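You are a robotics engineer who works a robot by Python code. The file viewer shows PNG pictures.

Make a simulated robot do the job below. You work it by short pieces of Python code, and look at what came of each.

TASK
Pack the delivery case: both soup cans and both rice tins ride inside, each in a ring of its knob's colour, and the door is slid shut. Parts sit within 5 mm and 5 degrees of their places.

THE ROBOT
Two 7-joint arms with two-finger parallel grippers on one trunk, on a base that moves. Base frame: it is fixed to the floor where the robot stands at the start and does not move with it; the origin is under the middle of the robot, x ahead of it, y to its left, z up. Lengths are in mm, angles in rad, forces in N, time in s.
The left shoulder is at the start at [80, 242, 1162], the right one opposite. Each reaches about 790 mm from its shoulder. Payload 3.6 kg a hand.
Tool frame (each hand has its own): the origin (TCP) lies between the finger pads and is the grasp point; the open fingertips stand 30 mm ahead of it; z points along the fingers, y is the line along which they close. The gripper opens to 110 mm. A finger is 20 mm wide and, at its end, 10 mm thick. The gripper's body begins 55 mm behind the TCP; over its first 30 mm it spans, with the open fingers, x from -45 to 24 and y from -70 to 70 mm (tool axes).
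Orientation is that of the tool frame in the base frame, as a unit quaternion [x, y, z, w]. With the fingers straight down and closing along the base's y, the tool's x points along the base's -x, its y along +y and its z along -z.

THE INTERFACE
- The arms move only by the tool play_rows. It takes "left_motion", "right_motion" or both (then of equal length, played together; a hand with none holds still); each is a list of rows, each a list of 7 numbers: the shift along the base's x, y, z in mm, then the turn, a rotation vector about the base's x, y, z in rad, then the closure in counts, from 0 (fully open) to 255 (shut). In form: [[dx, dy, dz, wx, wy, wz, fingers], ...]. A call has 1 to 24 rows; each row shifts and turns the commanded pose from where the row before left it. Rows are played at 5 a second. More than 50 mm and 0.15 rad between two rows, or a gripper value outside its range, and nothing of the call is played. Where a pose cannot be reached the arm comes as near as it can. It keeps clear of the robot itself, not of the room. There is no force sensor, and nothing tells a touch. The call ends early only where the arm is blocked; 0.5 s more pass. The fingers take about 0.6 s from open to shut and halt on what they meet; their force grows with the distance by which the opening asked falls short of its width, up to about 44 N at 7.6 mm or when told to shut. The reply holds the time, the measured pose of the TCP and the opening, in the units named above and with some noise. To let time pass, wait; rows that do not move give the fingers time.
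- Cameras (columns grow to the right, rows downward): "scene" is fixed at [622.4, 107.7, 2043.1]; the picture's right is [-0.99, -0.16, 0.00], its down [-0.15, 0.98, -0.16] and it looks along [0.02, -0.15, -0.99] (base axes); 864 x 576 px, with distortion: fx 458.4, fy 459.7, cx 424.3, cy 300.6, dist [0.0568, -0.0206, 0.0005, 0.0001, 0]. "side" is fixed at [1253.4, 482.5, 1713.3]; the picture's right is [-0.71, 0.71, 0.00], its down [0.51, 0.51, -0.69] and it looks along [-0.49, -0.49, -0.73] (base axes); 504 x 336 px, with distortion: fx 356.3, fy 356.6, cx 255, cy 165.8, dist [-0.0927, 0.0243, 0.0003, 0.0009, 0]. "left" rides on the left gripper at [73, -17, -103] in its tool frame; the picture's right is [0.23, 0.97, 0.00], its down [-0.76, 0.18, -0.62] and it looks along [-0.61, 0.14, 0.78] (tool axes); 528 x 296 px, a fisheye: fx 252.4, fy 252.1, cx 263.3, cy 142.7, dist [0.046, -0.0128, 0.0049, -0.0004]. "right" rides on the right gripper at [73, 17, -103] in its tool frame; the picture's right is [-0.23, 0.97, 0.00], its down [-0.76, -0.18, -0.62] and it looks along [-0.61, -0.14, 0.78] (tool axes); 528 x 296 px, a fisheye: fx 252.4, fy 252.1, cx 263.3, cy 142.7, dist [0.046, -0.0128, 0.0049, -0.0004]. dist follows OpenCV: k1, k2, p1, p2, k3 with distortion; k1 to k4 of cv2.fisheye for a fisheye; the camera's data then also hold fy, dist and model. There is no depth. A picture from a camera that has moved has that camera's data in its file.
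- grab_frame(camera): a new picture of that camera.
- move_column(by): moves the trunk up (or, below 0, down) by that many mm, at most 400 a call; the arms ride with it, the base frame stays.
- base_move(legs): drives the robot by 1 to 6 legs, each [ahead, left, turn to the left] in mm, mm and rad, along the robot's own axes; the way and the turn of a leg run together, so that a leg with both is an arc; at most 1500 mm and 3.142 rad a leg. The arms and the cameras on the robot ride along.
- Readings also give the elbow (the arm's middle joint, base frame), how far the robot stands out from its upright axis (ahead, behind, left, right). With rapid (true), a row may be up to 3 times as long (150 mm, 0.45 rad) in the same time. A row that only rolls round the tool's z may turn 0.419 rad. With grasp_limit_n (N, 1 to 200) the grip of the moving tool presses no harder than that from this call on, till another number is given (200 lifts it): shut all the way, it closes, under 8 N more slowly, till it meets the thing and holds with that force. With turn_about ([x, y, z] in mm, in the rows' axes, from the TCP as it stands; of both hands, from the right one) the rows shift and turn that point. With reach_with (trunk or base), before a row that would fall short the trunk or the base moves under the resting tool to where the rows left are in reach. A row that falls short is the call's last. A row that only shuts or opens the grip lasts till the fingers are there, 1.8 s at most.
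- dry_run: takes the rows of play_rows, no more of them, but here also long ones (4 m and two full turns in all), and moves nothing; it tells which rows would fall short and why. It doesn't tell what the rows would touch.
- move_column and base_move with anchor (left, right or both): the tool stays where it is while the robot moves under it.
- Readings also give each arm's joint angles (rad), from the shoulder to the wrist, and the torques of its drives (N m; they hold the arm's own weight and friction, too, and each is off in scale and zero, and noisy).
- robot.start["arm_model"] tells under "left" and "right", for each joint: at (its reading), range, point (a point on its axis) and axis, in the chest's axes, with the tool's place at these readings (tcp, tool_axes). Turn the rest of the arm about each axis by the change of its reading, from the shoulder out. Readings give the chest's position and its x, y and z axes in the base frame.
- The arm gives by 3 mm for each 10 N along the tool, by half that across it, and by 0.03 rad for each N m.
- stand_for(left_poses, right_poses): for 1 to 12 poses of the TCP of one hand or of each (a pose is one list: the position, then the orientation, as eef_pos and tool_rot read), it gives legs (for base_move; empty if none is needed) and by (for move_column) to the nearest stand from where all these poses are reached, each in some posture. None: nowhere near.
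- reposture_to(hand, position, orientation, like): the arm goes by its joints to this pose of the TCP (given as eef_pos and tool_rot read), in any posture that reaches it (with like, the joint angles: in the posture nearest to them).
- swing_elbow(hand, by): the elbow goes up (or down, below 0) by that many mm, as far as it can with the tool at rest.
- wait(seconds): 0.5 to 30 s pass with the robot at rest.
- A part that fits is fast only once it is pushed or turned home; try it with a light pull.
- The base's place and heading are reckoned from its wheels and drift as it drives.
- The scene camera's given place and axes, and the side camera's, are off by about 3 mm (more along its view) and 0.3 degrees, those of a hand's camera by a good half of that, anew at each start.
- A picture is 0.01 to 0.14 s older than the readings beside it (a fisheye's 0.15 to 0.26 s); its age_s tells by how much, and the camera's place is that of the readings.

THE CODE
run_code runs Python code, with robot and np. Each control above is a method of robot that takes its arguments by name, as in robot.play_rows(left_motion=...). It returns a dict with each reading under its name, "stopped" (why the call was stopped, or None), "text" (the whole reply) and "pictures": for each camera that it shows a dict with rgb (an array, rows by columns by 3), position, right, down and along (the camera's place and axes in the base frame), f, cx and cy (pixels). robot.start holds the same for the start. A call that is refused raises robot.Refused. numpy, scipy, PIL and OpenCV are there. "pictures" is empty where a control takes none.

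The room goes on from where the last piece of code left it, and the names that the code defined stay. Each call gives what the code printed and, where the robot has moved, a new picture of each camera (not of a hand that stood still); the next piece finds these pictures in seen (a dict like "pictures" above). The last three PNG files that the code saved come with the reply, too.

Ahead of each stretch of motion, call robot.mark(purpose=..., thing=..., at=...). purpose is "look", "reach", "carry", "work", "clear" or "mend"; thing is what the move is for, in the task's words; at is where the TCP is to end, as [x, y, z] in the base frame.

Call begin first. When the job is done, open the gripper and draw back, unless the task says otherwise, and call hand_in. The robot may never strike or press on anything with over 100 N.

Request:
begin()

```text
The code runs in /workdir/runs/start0.
clock: 0.0
left_eef_pos: [482.5, 140.3, 1189.8]
left_tool_rot: [0.0, 1.0, 0.0, 0.001]
left_grip_width: 109.9
left_joint angles: [2.37, 0.51, -1.765, 1.552, 2.836, -2.11, 1.749]
left_joint torques: [19.48, -1.34, 7.49, -1.96, -0.02, 0.05, -0.02]
left_elbow: [316.7, 368.9, 1324.9]
right_eef_pos: [382.1, -153.8, 1159.4]
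right_tool_rot: [0.0, 1.0, -0.001, -0.001]
right_grip_width: 109.9
right_joint angles: [2.354, 0.719, -1.641, 2.035, -1.693, 2.047, -2.501]
right_joint torques: [15.77, -1.43, 5.09, -2.77, 0.04, 0.05, 0.02]
right_elbow: [291.4, -428.7, 1307.7]
trunk travel left (down, up): [-278.0, 485.0]
robot x, y, heading: [-1.9, -1.5, -0.004]
stands out: [538.0, 275.0, 439.0, 488.0]
chest position: [60.7, 0.6, 1164.7]
chest axes: [[0.9858, 0.0, -0.168], [0.0, 1.0, 0.0], [0.168, 0.0, 0.9858]]
at 0 s; pictures: scene, right, left, side
```

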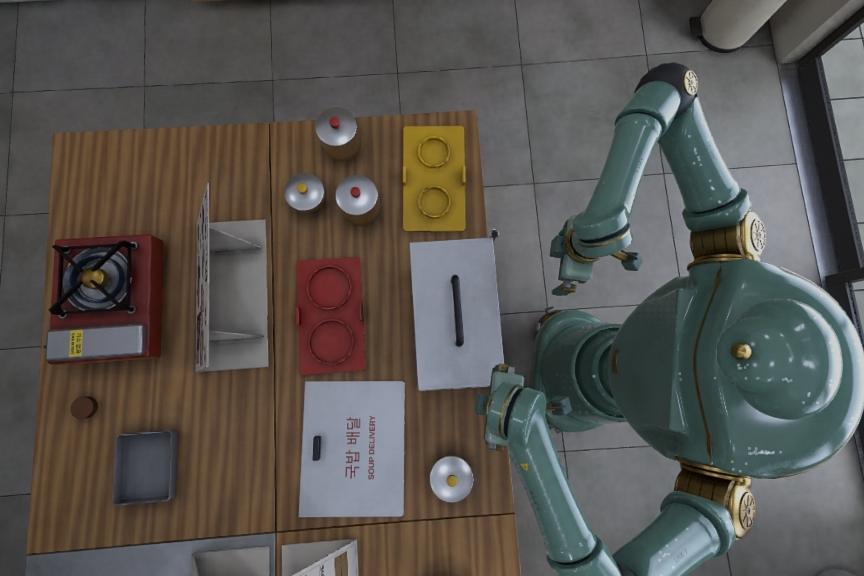

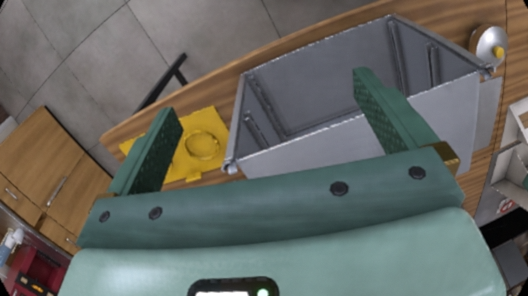

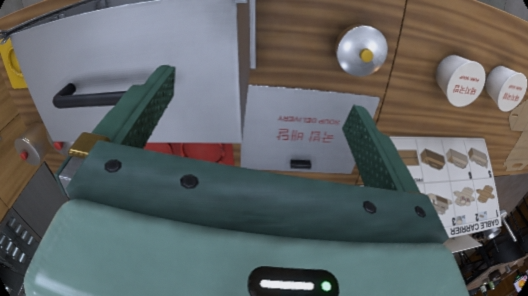

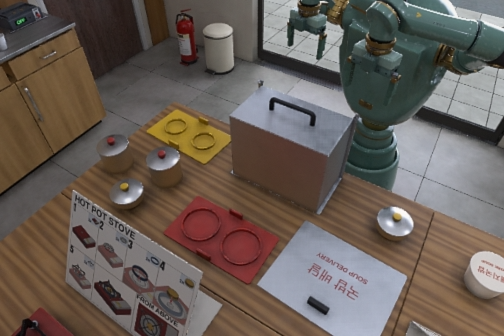

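```python
from PIL import Image
import cv2, os
print(robot.start.keys())
P=robot.start['pictures']
for k,v in P.items():
    print(k,{a:(b if a!='rgb' else b.shape) for a,b in v.items()})
def up(img,box,s,name):
    x0,y0,x1,y1=box
    im=Image.fromarray(img[y0:y1,x0:x1]).resize((int((x1-x0)*s),int((y1-y0)*s)),Image.BICUBIC)
    im.save(name)
up(P['scene']['rgb'],(270,90,530,330),4,'a.png')
up(P['side']['rgb'],(80,70,430,336),3.5,'b.png')
up(P['right']['rgb'],(100,0,528,200),3,'c.png')
print(robot.start['arm_model'])
```

```text
dict_keys(['stopped', 'text', 'clock', 'left_eef_pos', 'left_tool_rot', 'left_grip_width', 'left_joint angles', 'left_joint torques', 'left_elbow', 'right_eef_pos', 'right_tool_rot', 'right_grip_width', 'right_joint angles', 'right_joint torques', 'right_elbow', 'trunk travel left (down, up)', 'robot x, y, heading', 'stands out', 'chest position', 'chest axes', 'pictures', 'arm_model'])
scene {'position': array([ 622.4,  107.7, 2043.1]), 'right': array([-0.9879, -0.1551,  0.    ]), 'down': array([-0.1532,  0.9757, -0.1566]), 'along': array([ 0.0243, -0.1547, -0.9877]), 'f': 458.4, 'cx': 424.3, 'cy': 300.6, 'fy': 459.7, 'dist': array([ 0.0568, -0.0206,  0.0005,  0.0001,  0.    ]), 'model': 'radial', 'age_s': 0.018, 'rgb': (576, 864, 3)}
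right {'position': array([ 310.9, -138.6, 1263.7]), 'right': array([ 2.266e-01,  9.740e-01, -2.000e-04]), 'down': array([ 0.763 , -0.1774,  0.6216]), 'along': array([ 0.6054, -0.141 , -0.7833]), 'f': 252.4, 'cx': 263.3, 'cy': 142.7, 'fy': 252.1, 'dist': array([ 0.046 , -0.0128,  0.0049, -0.0004]), 'model': 'fisheye', 'age_s': 0.215, 'rgb': (296, 528, 3)}
left {'position': array([ 409.5,  120.9, 1291.5]), 'right': array([-2.276e-01,  9.738e-01, -3.000e-04]), 'down': array([0.7611, 0.1782, 0.6237]), 'along': array([ 0.6073,  0.1417, -0.7817]), 'f': 252.4, 'cx': 263.3, 'cy': 142.7, 'fy': 252.1, 'dist': array([ 0.046 , -0.0128,  0.0049, -0.0004]), 'model': 'fisheye', 'age_s': 0.232, 'rgb': (296, 528, 3)}
side {'position': array([1253.4,  482.5, 1713.3]), 'right': array([-0.7056,  0.7086,  0.    ]), 'down': array([ 0.5144,  0.5122, -0.6878]), 'along': array([-0.4874, -0.4853, -0.7259]), 'f': 356.3, 'cx': 255.0, 'cy': 165.8, 'fy': 356.6, 'dist': array([-0.0927,  0.0243,  0.0003,  0.0009,  0.    ]), 'model': 'radial', 'age_s': 0.04, 'rgb': (336, 504, 3)}
{'left': {'at': [2.36946, 0.50894, -1.7654, 1.55142, 2.83703, -2.11045, 1.74952], 'range': [[-1.15192, 2.96706], [-0.40143, 2.56563], [-2.56563, 2.56563], [0.03491, 2.51327], [-2.86234, 2.86234], [-2.86234, 2.86234], [-3.00197, 3.00197]], 'point': [[19.3, 173.7, 0.2], [19.3, 241.7, 0.2], [76.3, 287.3, 58.8], [223.0, 368.8, 201.6], [285.1, 305.4, 240.0], [379.8, 139.5, 283.0], [389.1, 139.4, 228.8]], 'axis': [[0.0, -1.0, 0.0], [-0.7169, 0.0, 0.6972], [-0.6089, -0.4872, -0.626], [0.6377, 0.1688, -0.7516], [-0.4836, 0.8472, -0.22], [-0.9244, 0.1535, 0.3493], [-0.1686, 0.0003, 0.9857]], 'slides': [False, False, False, False, False, False, False], 'tcp': [411.8, 139.4, 95.8], 'tool_axes': [[-0.9857, -0.0007, -0.1686], [-0.0007, 1.0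, -0.0004], [0.1686, -0.0003, -0.9857]]}, 'right': {'at': [2.35445, 0.71925, -1.64043, 2.03593, -1.69279, 2.04692, -2.50141], 'range': [[-1.15192, 2.96706], [-0.40143, 2.56563], [-2.56563, 2.56563], [0.03491, 2.51327], [-2.86234, 2.86234], [-2.86234, 2.86234], [-3.00197, 3.00197]], 'point': [[19.3, -173.7, 0.2], [19.3, -241.7, 0.2], [69.2, -303.3, 49.9], [200.5, -425.3, 178.1], [241.5, -343.6, 209.6], [284.7, -154.4, 235.5], [293.9, -154.4, 181.3]], 'axis': [[0.0, -1.0, 0.0], [0.7063, 0.0, -0.708], [0.5326, -0.6588, 0.5314], [-0.6721, 0.0523, 0.7386], [0.2208, 0.9663, 0.1325], [-0.4261, 0.6945, -0.5797], [0.1676, 0.0001, -0.9859]], 'slides': [False, False, False, False, False, False, False], 'tcp': [316.5, -154.4, 48.2], 'tool_axes': [[-0.9859, -0.0001, -0.1676], [-0.0001, 1.0, 0.0001], [0.1676, 0.0001, -0.9859]]}}
at 0 s; pictures: a.png, b.png, c.png
```

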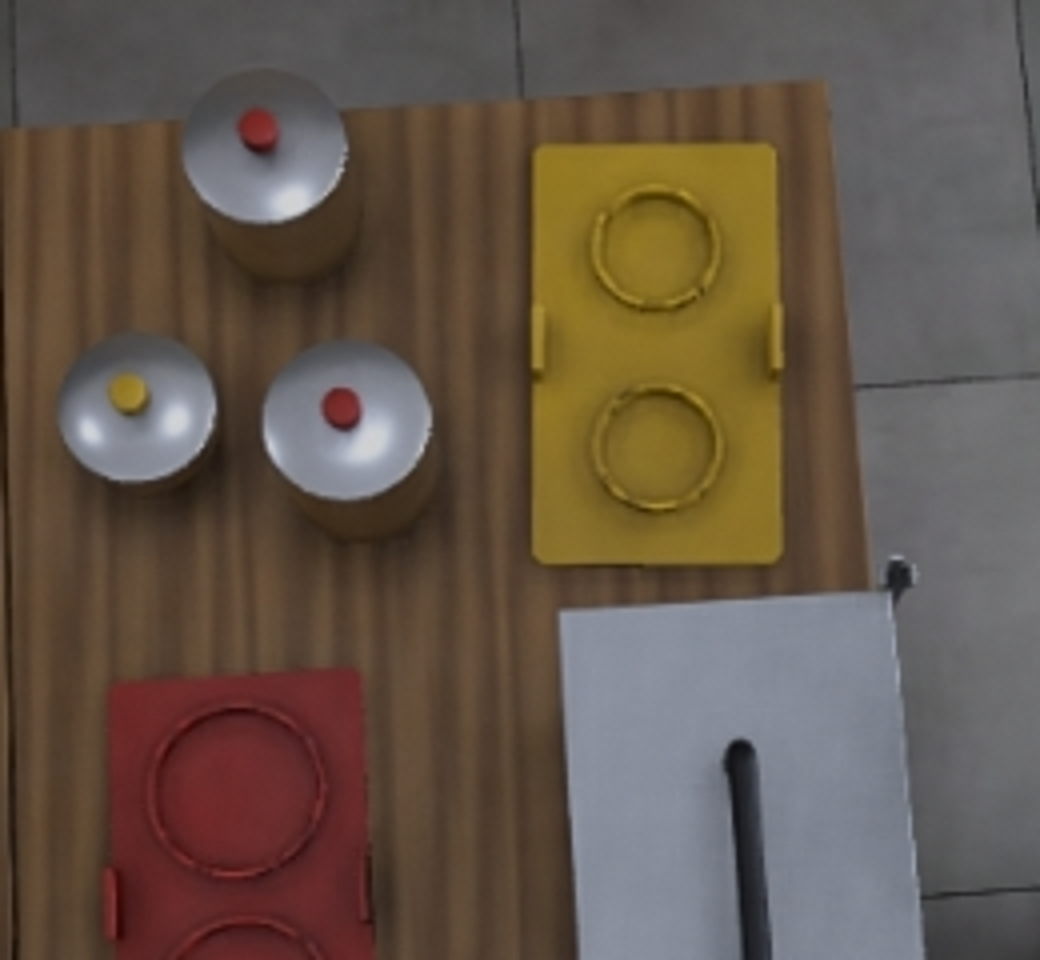

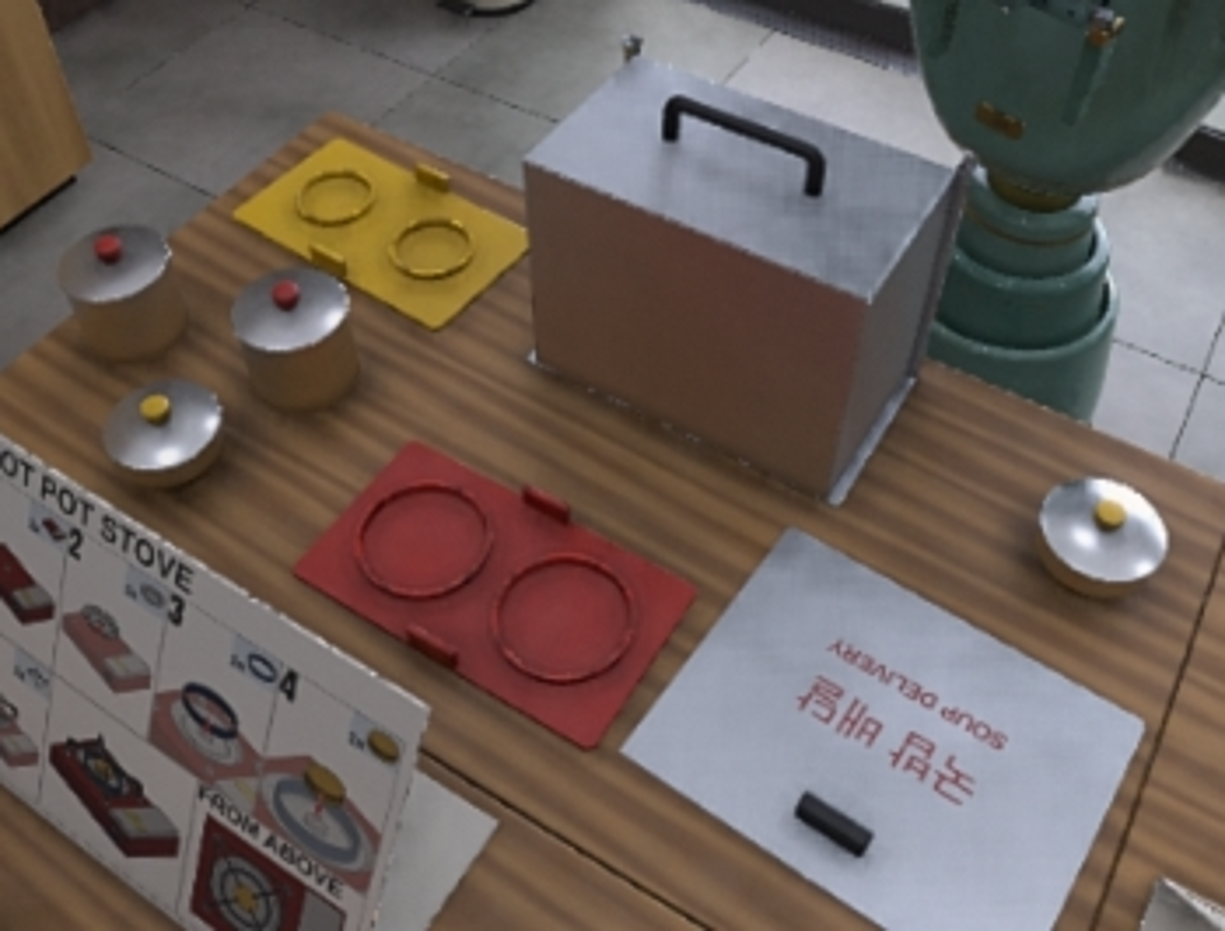

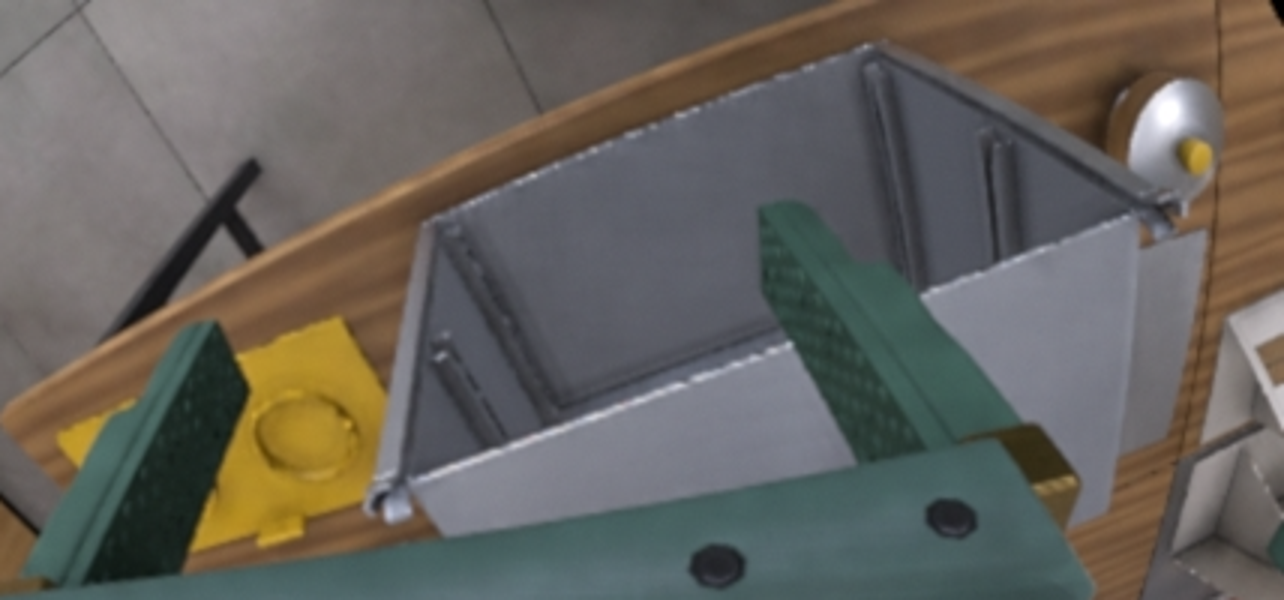

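```python
from scipy.spatial.transform import Rotation as Rot
from scipy.optimize import least_squares
np.set_printoptions(precision=2,suppress=True,linewidth=160)
def camR(c):
    R=np.array([c['right'],c['down'],c['along']],float)
    u,s,vt=np.linalg.svd(R); return u@vt
def K(c): return np.array([[c['f'],0,c['cx']],[0,c['fy'],c['cy']],[0,0,1.]])
def proj(c,X):
    X=np.atleast_2d(np.array(X,float)); Y=(X-c['position'])@camR(c).T
    d=np.array(c['dist'],float)
    if c['model']=='fisheye':
        r=np.hypot(Y[:,0],Y[:,1]); th=np.arctan2(r,Y[:,2])
        td=th*(1+d[0]*th**2+d[1]*th**4+d[2]*th**6+d[3]*th**8)
        s=td/np.maximum(r,1e-9)
        return np.c_[c['cx']+c['f']*Y[:,0]*s,c['cy']+c['fy']*Y[:,1]*s]
    return cv2.projectPoints(Y.reshape(-1,1,3),np.zeros(3),np.zeros(3),K(c),d)[0].reshape(-1,2)
def ray(c,uv):
    uv=np.array(uv,float); d=np.array(c['dist'],float)
    if c['model']=='fisheye':
        x=(uv[0]-c['cx'])/c['f']; y=(uv[1]-c['cy'])/c['fy']; td=np.hypot(x,y); th=td
        for i in range(30):
            th=td/(1+d[0]*th**2+d[1]*th**4+d[2]*th**6+d[3]*th**8)
        v=np.array([np.sin(th)*x/max(td,1e-9),np.sin(th)*y/max(td,1e-9),np.cos(th)])
    else:
        p=cv2.undistortPointsIter(uv.reshape(1,1,2),K(c),d,None,None,(3,100,1e-10)).ravel()
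        v=np.array([p[0],p[1],1]); v/=np.linalg.norm(v)
    return camR(c).T@v
def onz(c,uv,z):
    r=ray(c,uv); return c['position']+r*(z-c['position'][2])/r[2]
def onplane(c,uv,p0,n):
    r=ray(c,uv); n=np.array(n,float); return c['position']+r*((np.array(p0)-c['position'])@n)/(r@n)
def tri(obs):
    A=np.zeros((3,3));b=np.zeros(3)
    for c,uv in obs:
        r=ray(c,uv);M=np.eye(3)-np.outer(r,r);A+=M;b+=M@c['position']
    X=np.linalg.solve(A,b)
    return X,[np.round(proj(c,X)[0]-uv,1) for c,uv in obs]
from PIL import ImageDraw
def zoom(c,box,s,name,pts=None,lines=None,gamma=1.0,grid=10):
    img=c['rgb']; x0,y0,x1,y1=box
    a=img[y0:y1,x0:x1]
    if gamma!=1: a=(255*(a/255.)**gamma).astype(np.uint8)
    im=Image.fromarray(a).resize((int((x1-x0)*s),int((y1-y0)*s)),Image.BICUBIC)
    d=ImageDraw.Draw(im)
    f=lambda p:((p[0]-x0+.5)*s,(p[1]-y0+.5)*s)
    if grid:
        for x in range(-(-x0//grid)*grid,x1,grid):
            X=f((x,0))[0]; d.line([(X,0),(X,8)],fill=(0,255,255)); d.text((X+2,8),str(x),fill=(0,255,255))
        for y in range(-(-y0//grid)*grid,y1,grid):
            Y=f((0,y))[1]; d.line([(0,Y),(8,Y)],fill=(0,255,255)); d.text((10,Y-5),str(y),fill=(0,255,255))
    if pts is not None:
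        for p in proj(c,pts):
            X,Y=f(p); d.ellipse([X-2,Y-2,X+2,Y+2],outline=(0,255,0))
    if lines is not None:
        for L in lines:
            L=np.array(L,float)
            Q=np.vstack([np.linspace(L[i],L[i+1],12) for i in range(len(L)-1)])
            d.line([f(p) for p in proj(c,Q)],fill=(0,255,0),width=1)
    im.save(name)
S0=P['scene'];D0=P['side'];R0=P['right'];L0=P['left']
zoom(S0,(390,215,520,405),6,'a.png')
zoom(D0,(215,70,370,225),7,'b.png')
zoom(S0,(285,245,415,525),4.5,'c.png')
```

```text
at 0 s; pictures: a.png, b.png, c.png
```

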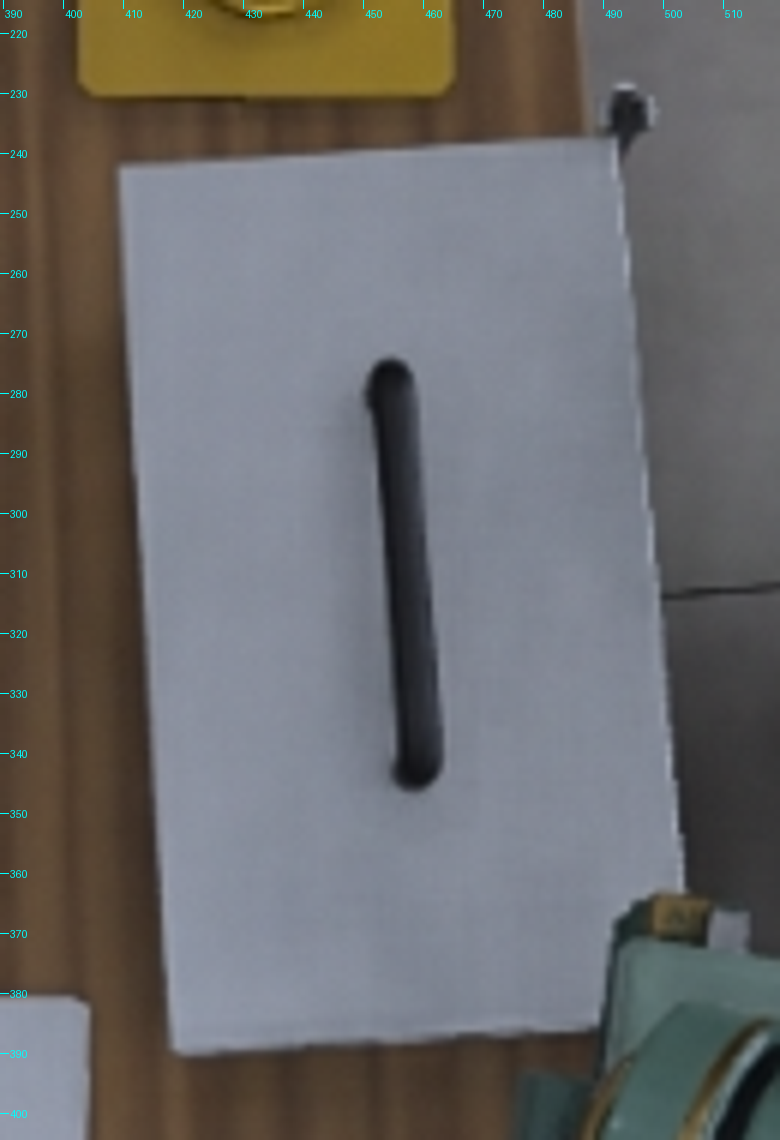

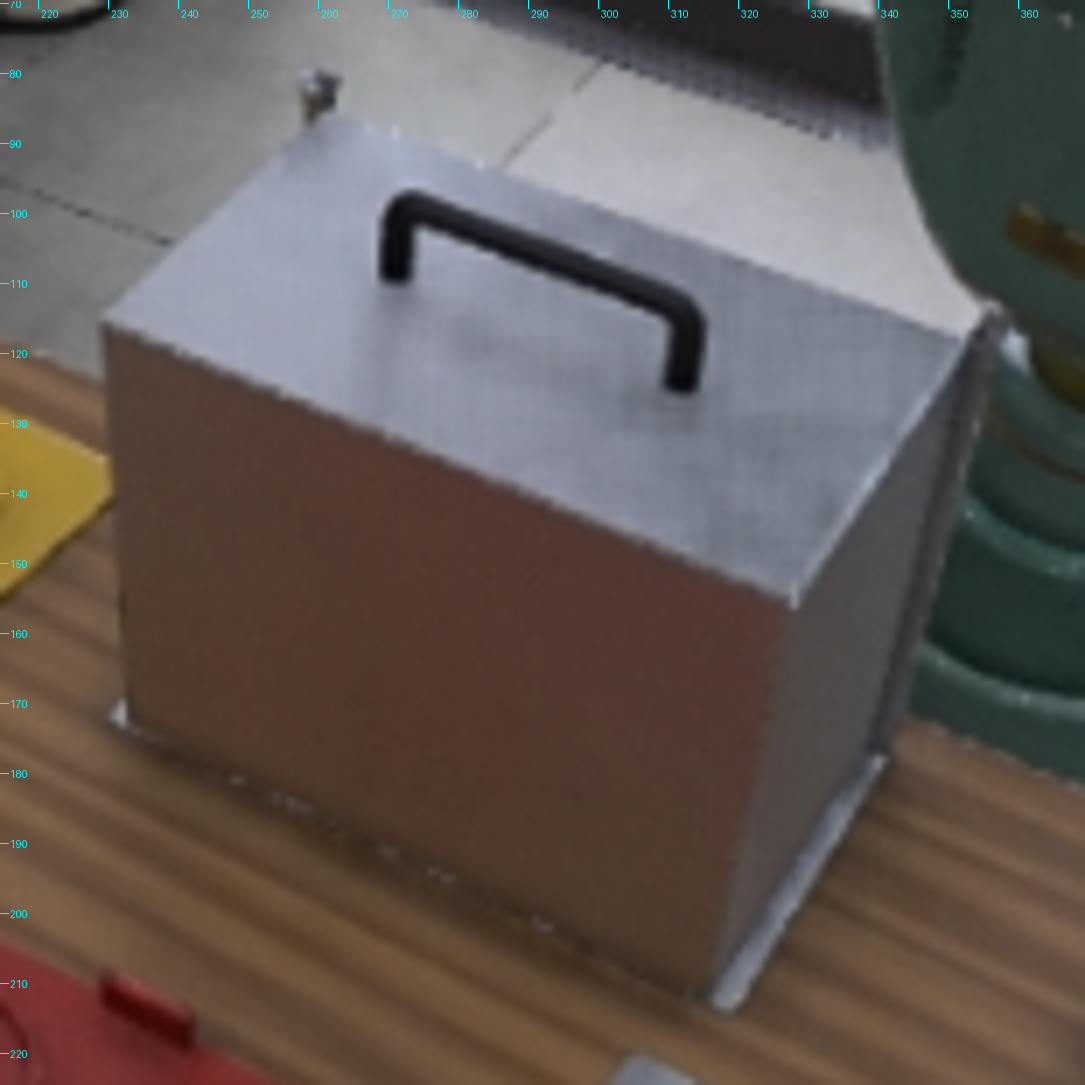

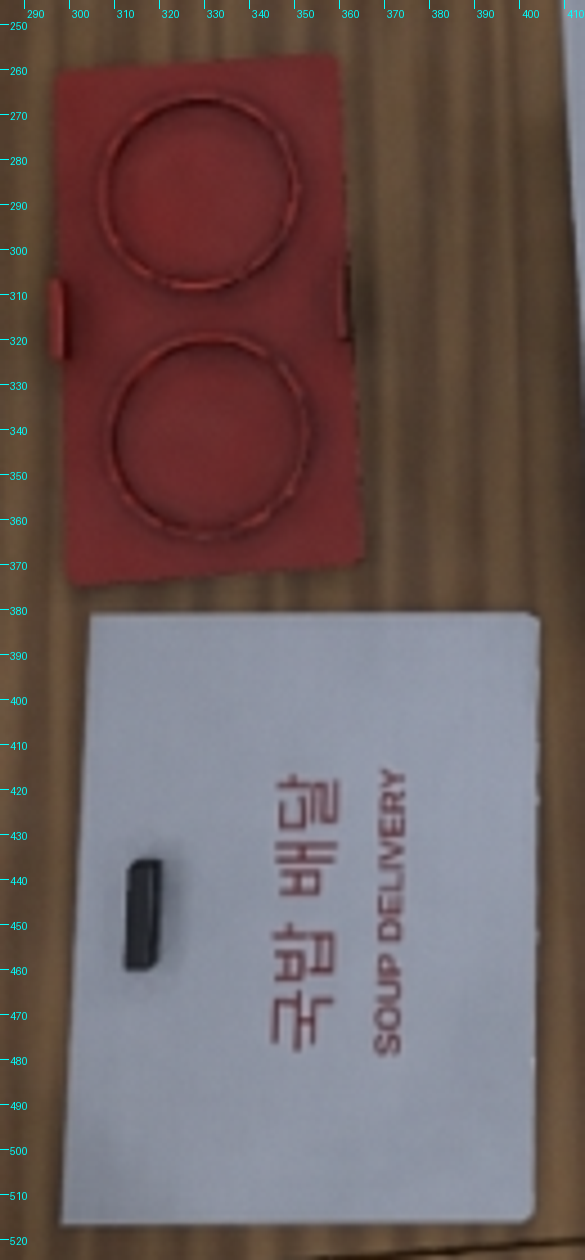

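```python
zoom(D0,(155,185,290,295),8,'a.png')
zoom(D0,(250,195,420,336),6.5,'b.png')
zoom(D0,(88,100,238,215),7.5,'c.png')
```

```text
at 0 s; pictures: a.png, b.png, c.png
```

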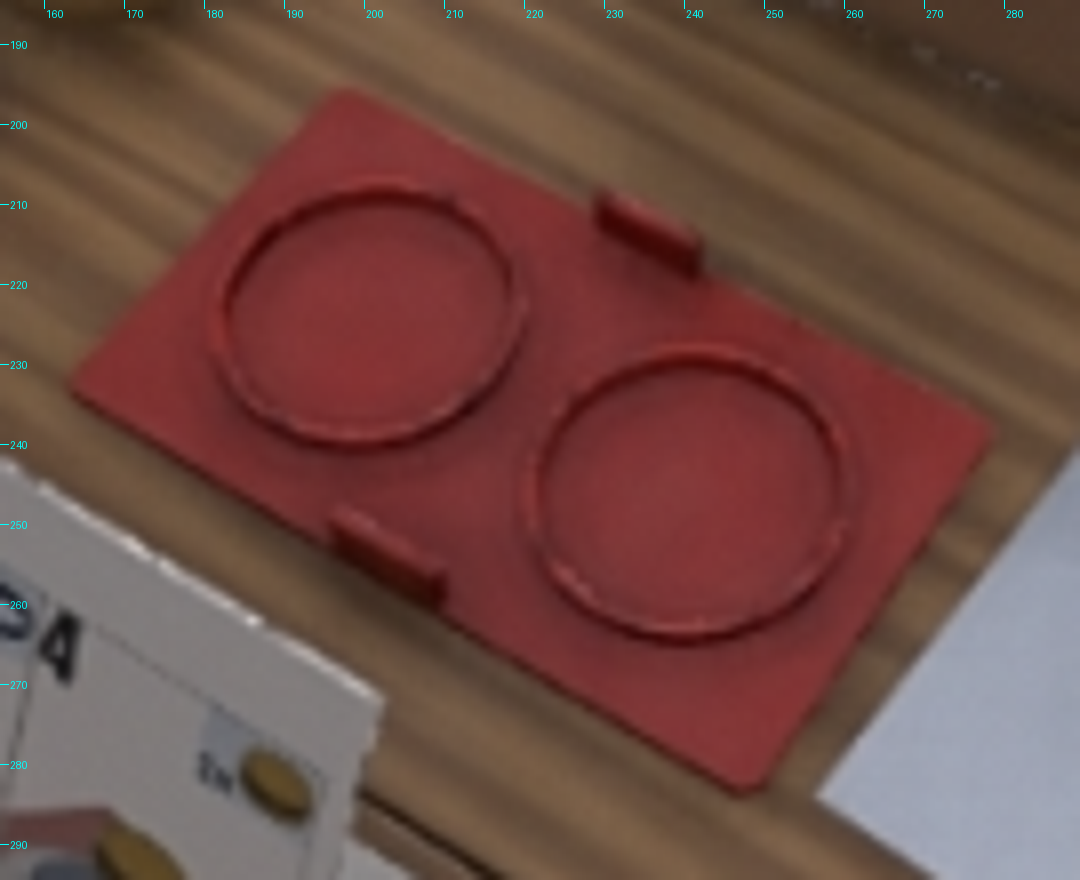

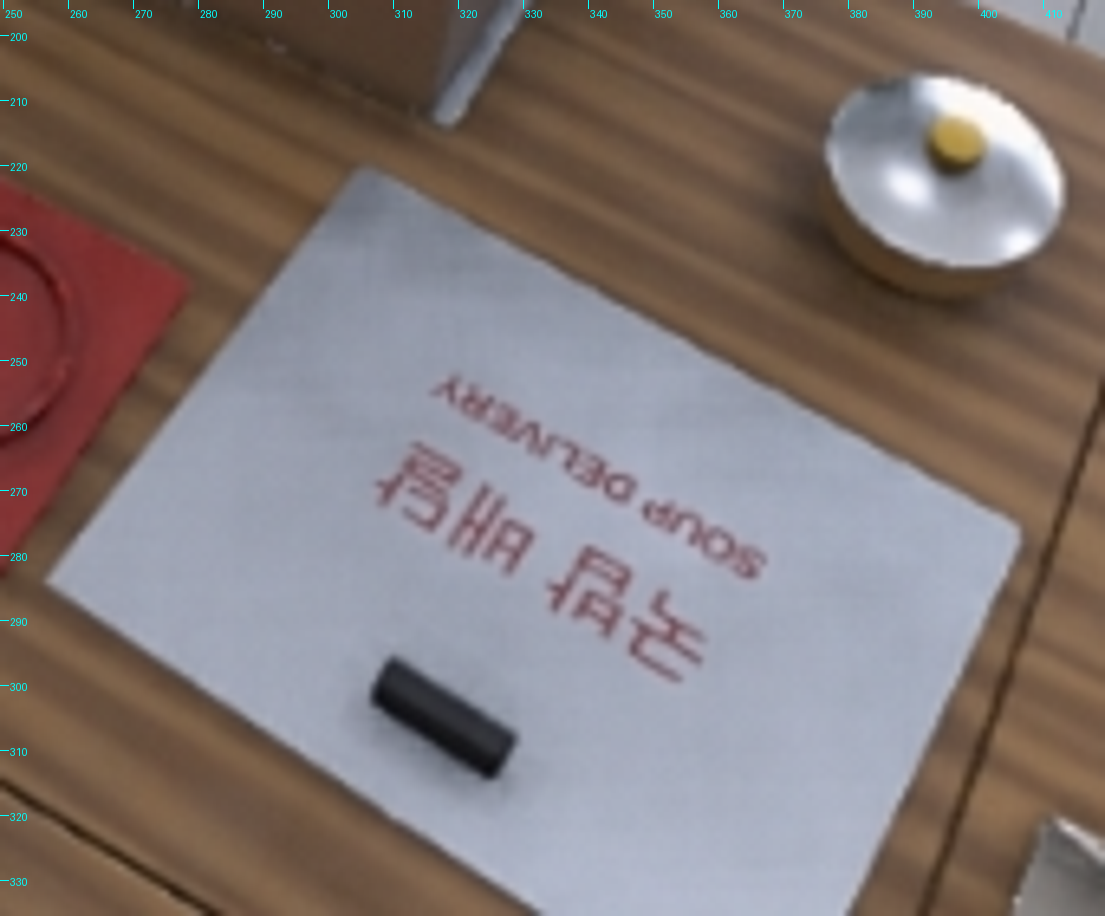

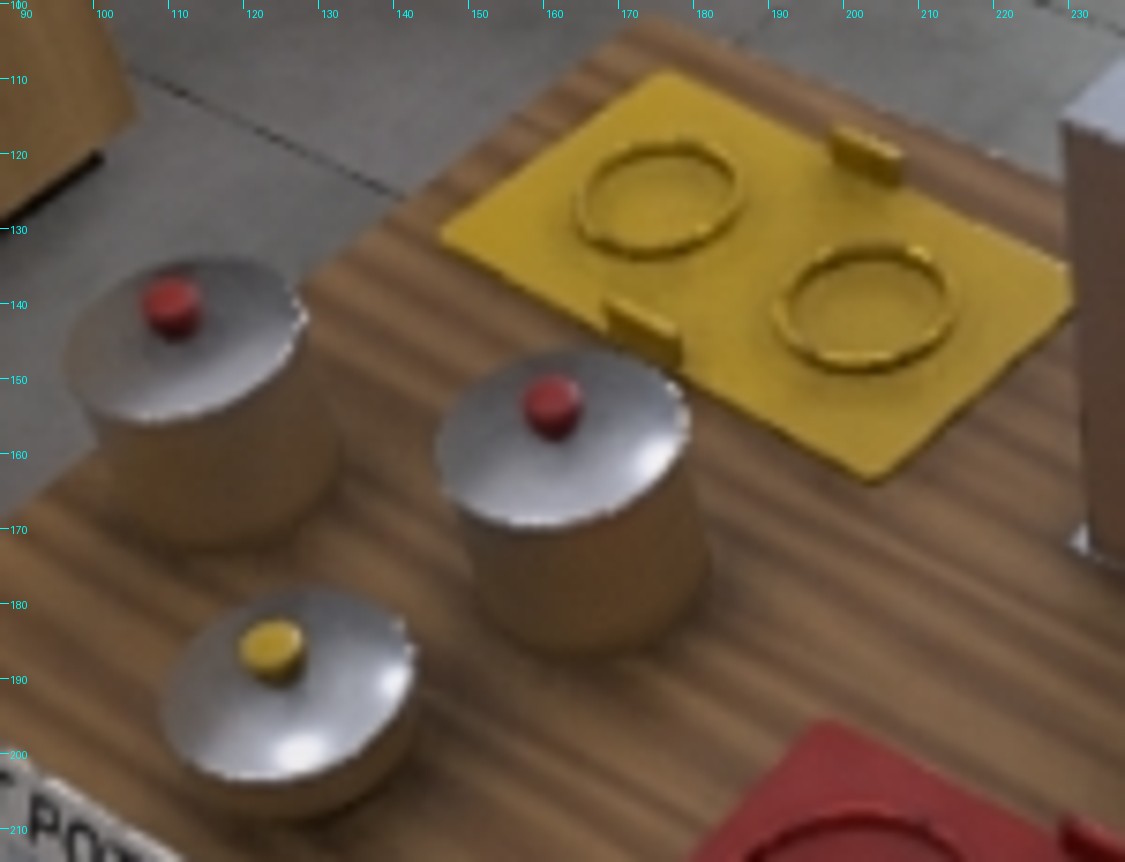

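```python
zoom(R0,(205,50,325,190),8,'a.png',gamma=0.8)
zoom(R0,(370,0,510,110),8,'b.png',gamma=0.8)
zoom(L0,(210,0,410,190),5.5,'c.png',gamma=0.9)
```

```text
at 0 s; pictures: a.png, b.png, c.png
```

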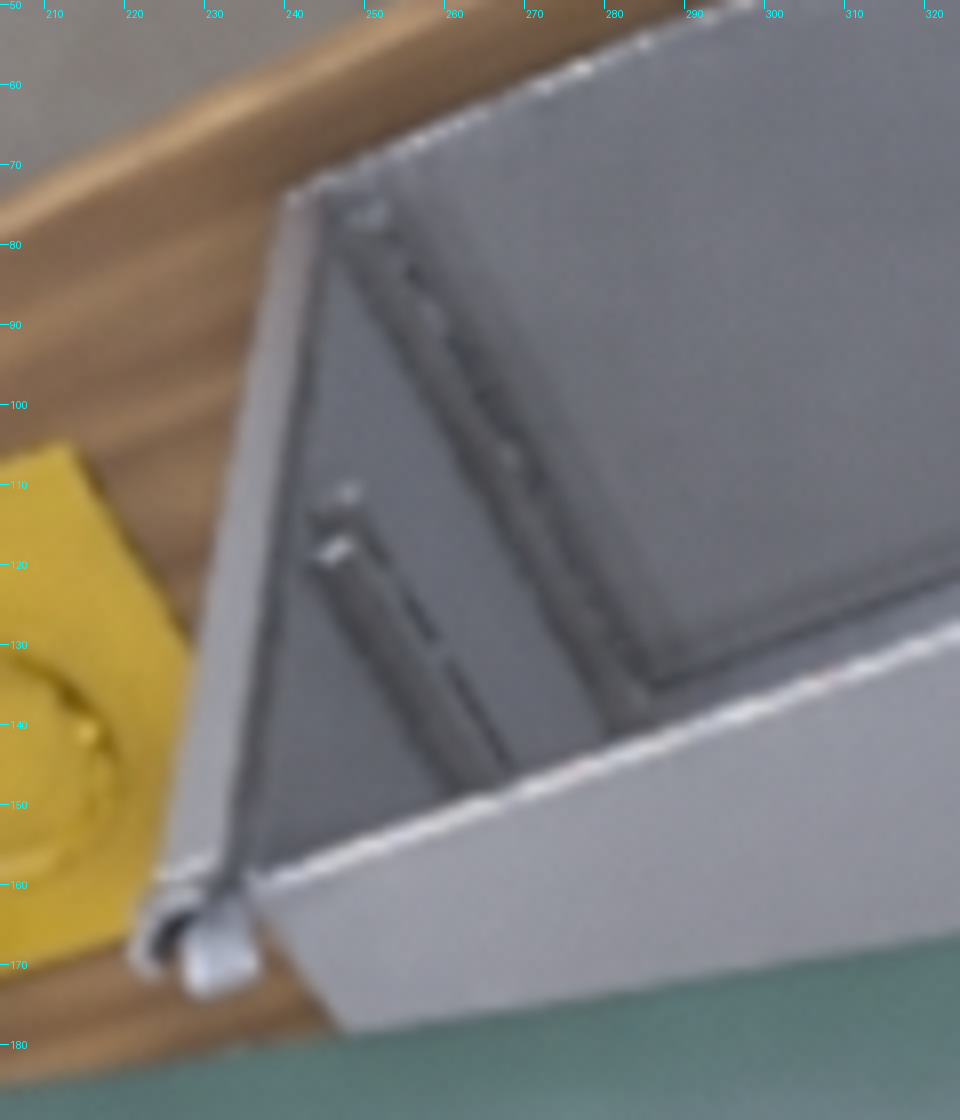

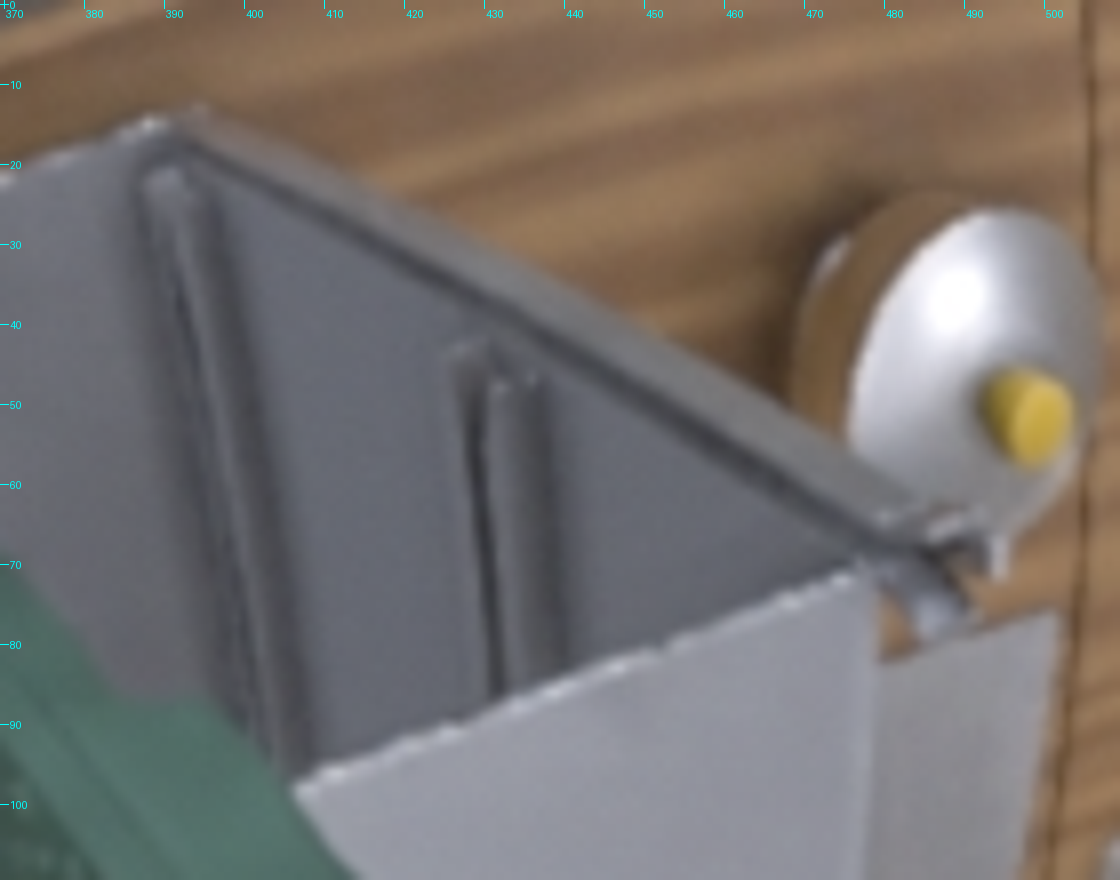

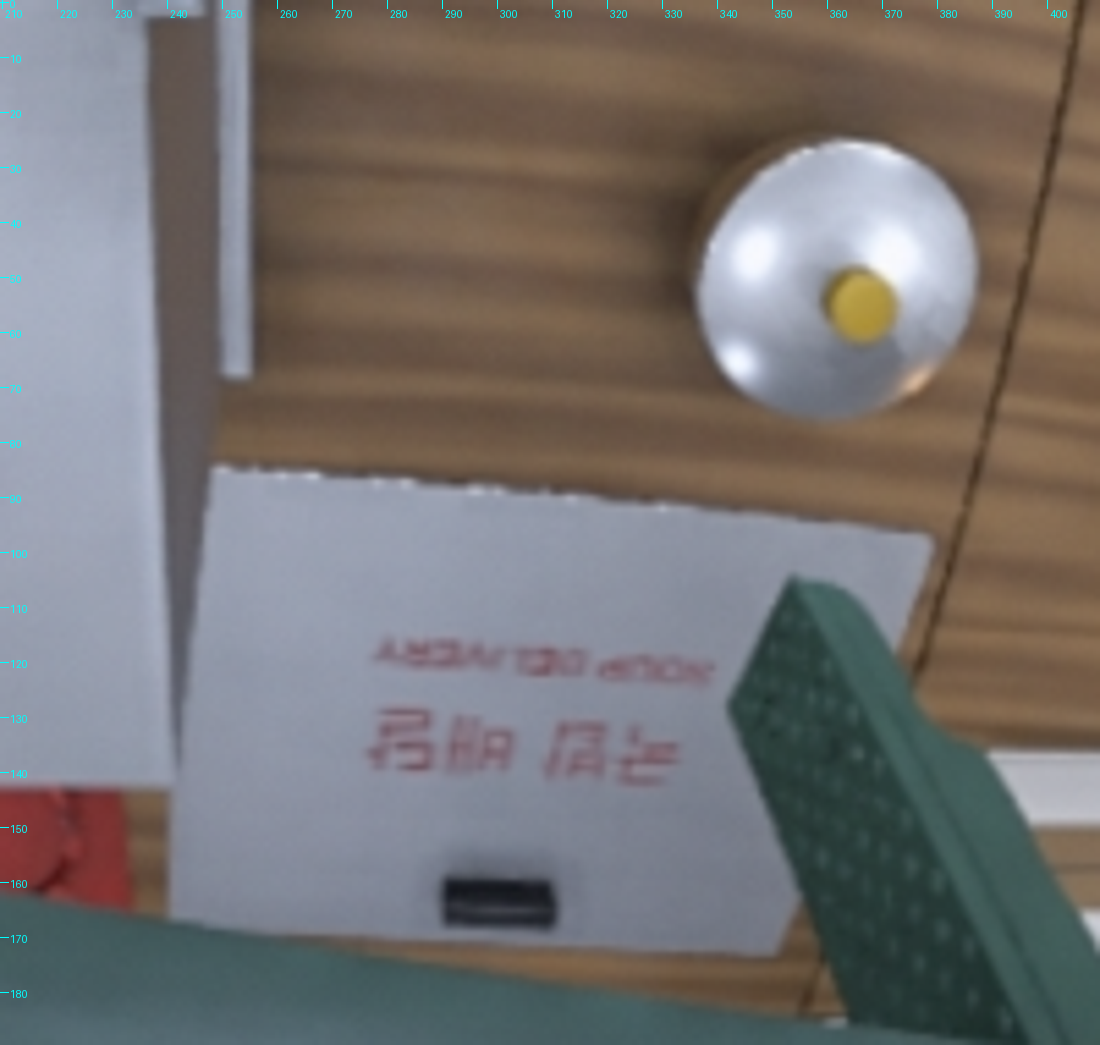

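```python
def Z(box,s,p): return (box[0]+p[0]/s-.5, box[1]+p[1]/s-.5)
F={
'caseBR':[(S0,(409.3,242.3)),(D0,(229.1,115.2))],
'caseBL':[(S0,(418.2,390.3)),(D0,(328.1,155.6)),(L0,Z((210,0),5.5,(176,785)))],
'caseFR':[(S0,(492.5,237.5)),(D0,(260.9,85.5)),(R0,Z((205,50),8,(248,886)))],
'caseFL':[(D0,(352.8,118.1)),(R0,Z((370,0),8,(872,568)))],
'red_nr':[(S0,(359.6,256.1)),(D0,(196.8,194.9))],
'red_nl':[(S0,(365.6,369.6)),(D0,(279.1,238))],
'red_fl':[(S0,(299.6,374.9)),(D0,(248,284.5))],
'red_fr':[(S0,(296.7,260.1)),(D0,(162.6,233))],
'door_fr':[(S0,(304.5,380.7)),(D0,(256.6,283.9))],
'door_nr':[(S0,(404.7,380.7)),(D0,(305.7,219.4))],
'door_nl':[(S0,(403.4,516.1)),(D0,(407.3,275.6)),(L0,Z((210,0),5.5,(938,535)))],
'door_fl':[(S0,(298.1,516.5)),(L0,Z((210,0),5.5,(777,956)))],
'yel_fr':[(S0,Z((270,90),4,(533,145))),(D0,Z((88,100),7.5,(435,235)))],
'yel_nr':[(S0,Z((270,90),4,(776,143))),(D0,Z((88,100),7.5,(667,66)))],
'yel_fl':[(S0,Z((270,90),4,(532,564))),(D0,Z((88,100),7.5,(873,487)))],
'yel_nl':[(S0,Z((270,90),4,(784,563))),(R0,Z((205,50),8,(68,441)))],
'redknobA':[(S0,Z((270,90),4,(258,128))),(D0,Z((88,100),7.5,(171,299)))],
'redknobB':[(S0,Z((270,90),4,(341,407))),(D0,Z((88,100),7.5,(552,398)))],
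'yknobA':[(S0,Z((270,90),4,(128,393))),(D0,Z((88,100),7.5,(272,645)))],
'yknobB':[(S0,(452.3,481)),(D0,Z((250,195),6.5,(958,140))),(L0,Z((210,0),5.5,(865,308))),(R0,Z((370,0),8,(1040,418)))],
}
G={}
for k,o in F.items():
    X,r=tri(o);G[k]=X;print(k,X,r)
zoom(S0,(420,445,485,515),10,'a.png')
zoom(S0,(300,425,335,470),20,'b.png',gamma=0.6)
zoom(D0,(300,288,336,322),25,'c.png',gamma=0.6)
```

```text
caseBR [ 701.89 -177.71 1033.08] [array([-0.1, -0.1]), array([0.1, 0. ])]
caseBL [ 626.24  141.43 1026.06] [array([ 2. , -1.4]), array([0.4, 1.2]), array([0.3, 2.7])]
caseFR [ 515.01 -222.1  1027.76] [array([ 0.5, -1. ]), array([0.5, 0.7]), array([0.3, 1.2])]
caseFL [ 441.88   96.21 1030.43] [array([ 0.1, -0. ]), array([-0.3,  0.2])]
red_nr [ 856.17 -190.07  771.74] [array([-0.2, -0.3]), array([0.3, 0.1])]
red_nl [783.65 120.77 770.41] [array([-0.2, -0.4]), array([0.4, 0.1])]
red_fl [957.78 162.02 773.11] [array([-0.2, -0.4]), array([0.4, 0.1])]
red_fr [1028.73 -149.39  770.62] [array([0.2, 0.3]), array([-0.3, -0.1])]
door_fr [940.56 176.48 773.56] [array([0.1, 0.2]), array([-0.2, -0. ])]
door_nr [672.68 134.21 770.14] [array([-0.1, -0.2]), array([0.2, 0. ])]
door_nl [615.31 471.22 761.15] [array([ 2. , -1.5]), array([0.4, 1. ]), array([0.3, 1.6])]
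door_fl [893.88 522.8  743.53] [array([-0., -0.]), array([ 0., -0.])]
yel_fr [ 797.63 -597.32  774.1 ] [array([0., 0.]), array([-0., -0.])]
yel_nr [ 620.48 -626.47  774.88] [array([-0. , -0.1]), array([0.1, 0. ])]
yel_fl [ 747.79 -283.61  771.52] [array([-0.2, -0.3]), array([0.3, 0.1])]
yel_nl [ 567.55 -318.49  753.21] [array([ 0.1, -0.3]), array([ 0.4, -0.1])]
redknobA [ 966.29 -516.08  888.99] [array([-0., -0.]), array([0., 0.])]
redknobB [ 877.39 -332.57  889.01] [array([-0.1, -0.1]), array([0.1, 0. ])]
yknobA [1031.85 -335.63  845.92] [array([-0.1, -0.1]), array([0.1, 0. ])]
yknobB [509.73 351.76 835.89] [array([ 1.5, -1.5]), array([0.8, 0.6]), array([0.5, 1.6]), array([-0.3,  0.3])]
at 0 s; pictures: a.png, b.png, c.png
```

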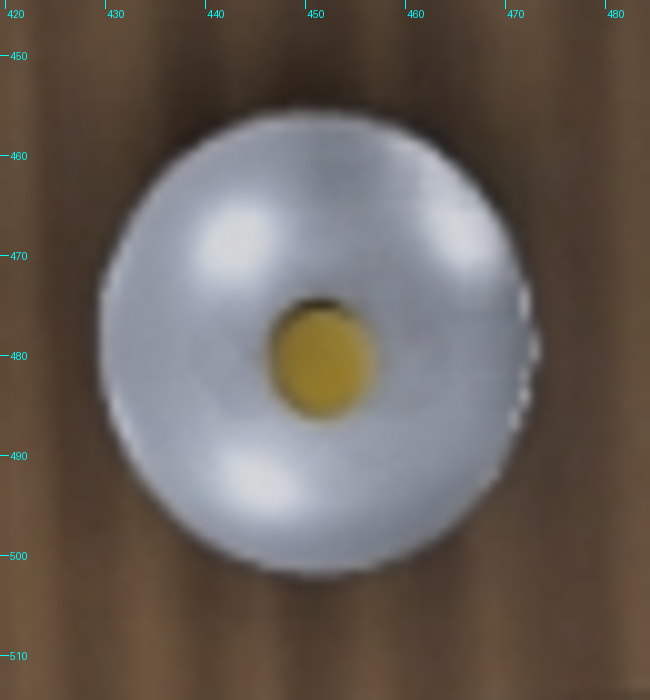

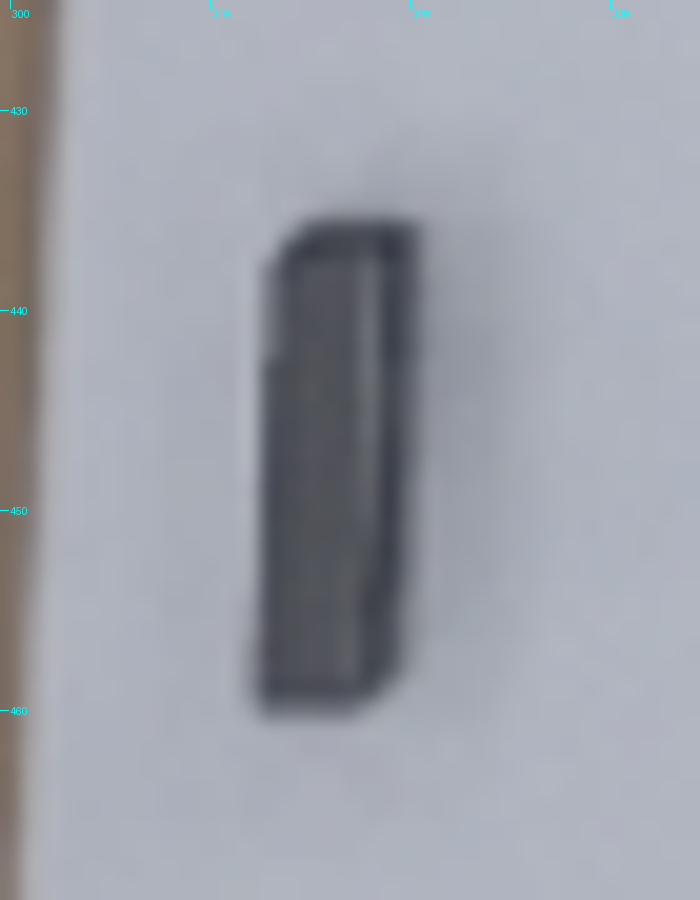

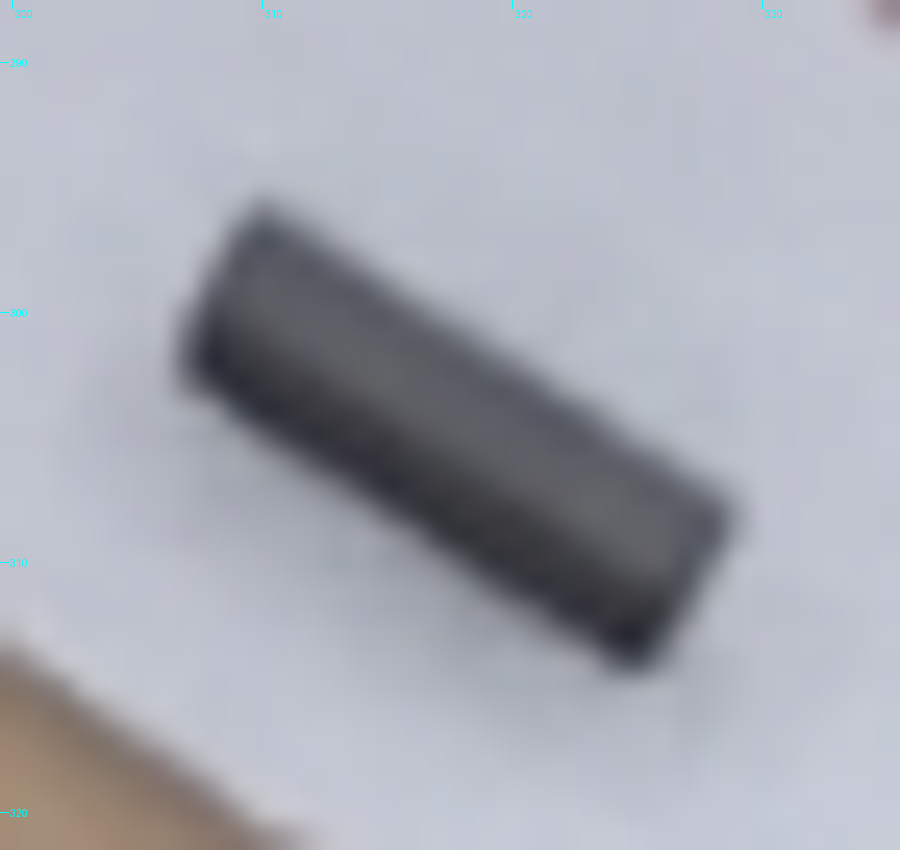

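```python
def grab(name,n=4):
    acc=[];cs=[]
    for i in range(n):
        r=robot.grab_frame(camera=name); c=r['pictures'][name]; acc.append(c['rgb'].astype(float)); cs.append(c)
    c=dict(cs[-1]); c['rgb']=np.clip(np.mean(acc,0)+.5,0,255).astype(np.uint8)
    for k in ['position','right','down','along']: c[k]=np.mean([q[k] for q in cs],0)
    c['spread']=np.std([q['position'] for q in cs],0); c['name']=name
    return c,r
R1,r=grab('right',8); print(r['text']); print(R1['position'],R1['spread'])
L1,r=grab('left',8); print(L1['position'],L1['spread'])
S1,r=grab('scene',6); D1,r=grab('side',6)
def zoomc(c,box,s,name,lo=40,hi=170,**kw):
    c2=dict(c); c2['rgb']=np.clip((c['rgb'].astype(float)-lo)*255/(hi-lo),0,255).astype(np.uint8); zoom(c2,box,s,name,**kw)
zoomc(R1,(215,60,305,180),9,'a.png',50,170)
zoomc(R1,(375,5,500,100),9,'b.png',50,170)
zoomc(S1,(480,222,510,250),25,'c.png',20,220,grid=5)
```

```text
taken
[ 310.9 -138.6 1263.7] [0. 0. 0.]
[ 409.5  120.9 1291.5] [0. 0. 0.]
at 0 s; pictures: a.png, b.png, c.png
```

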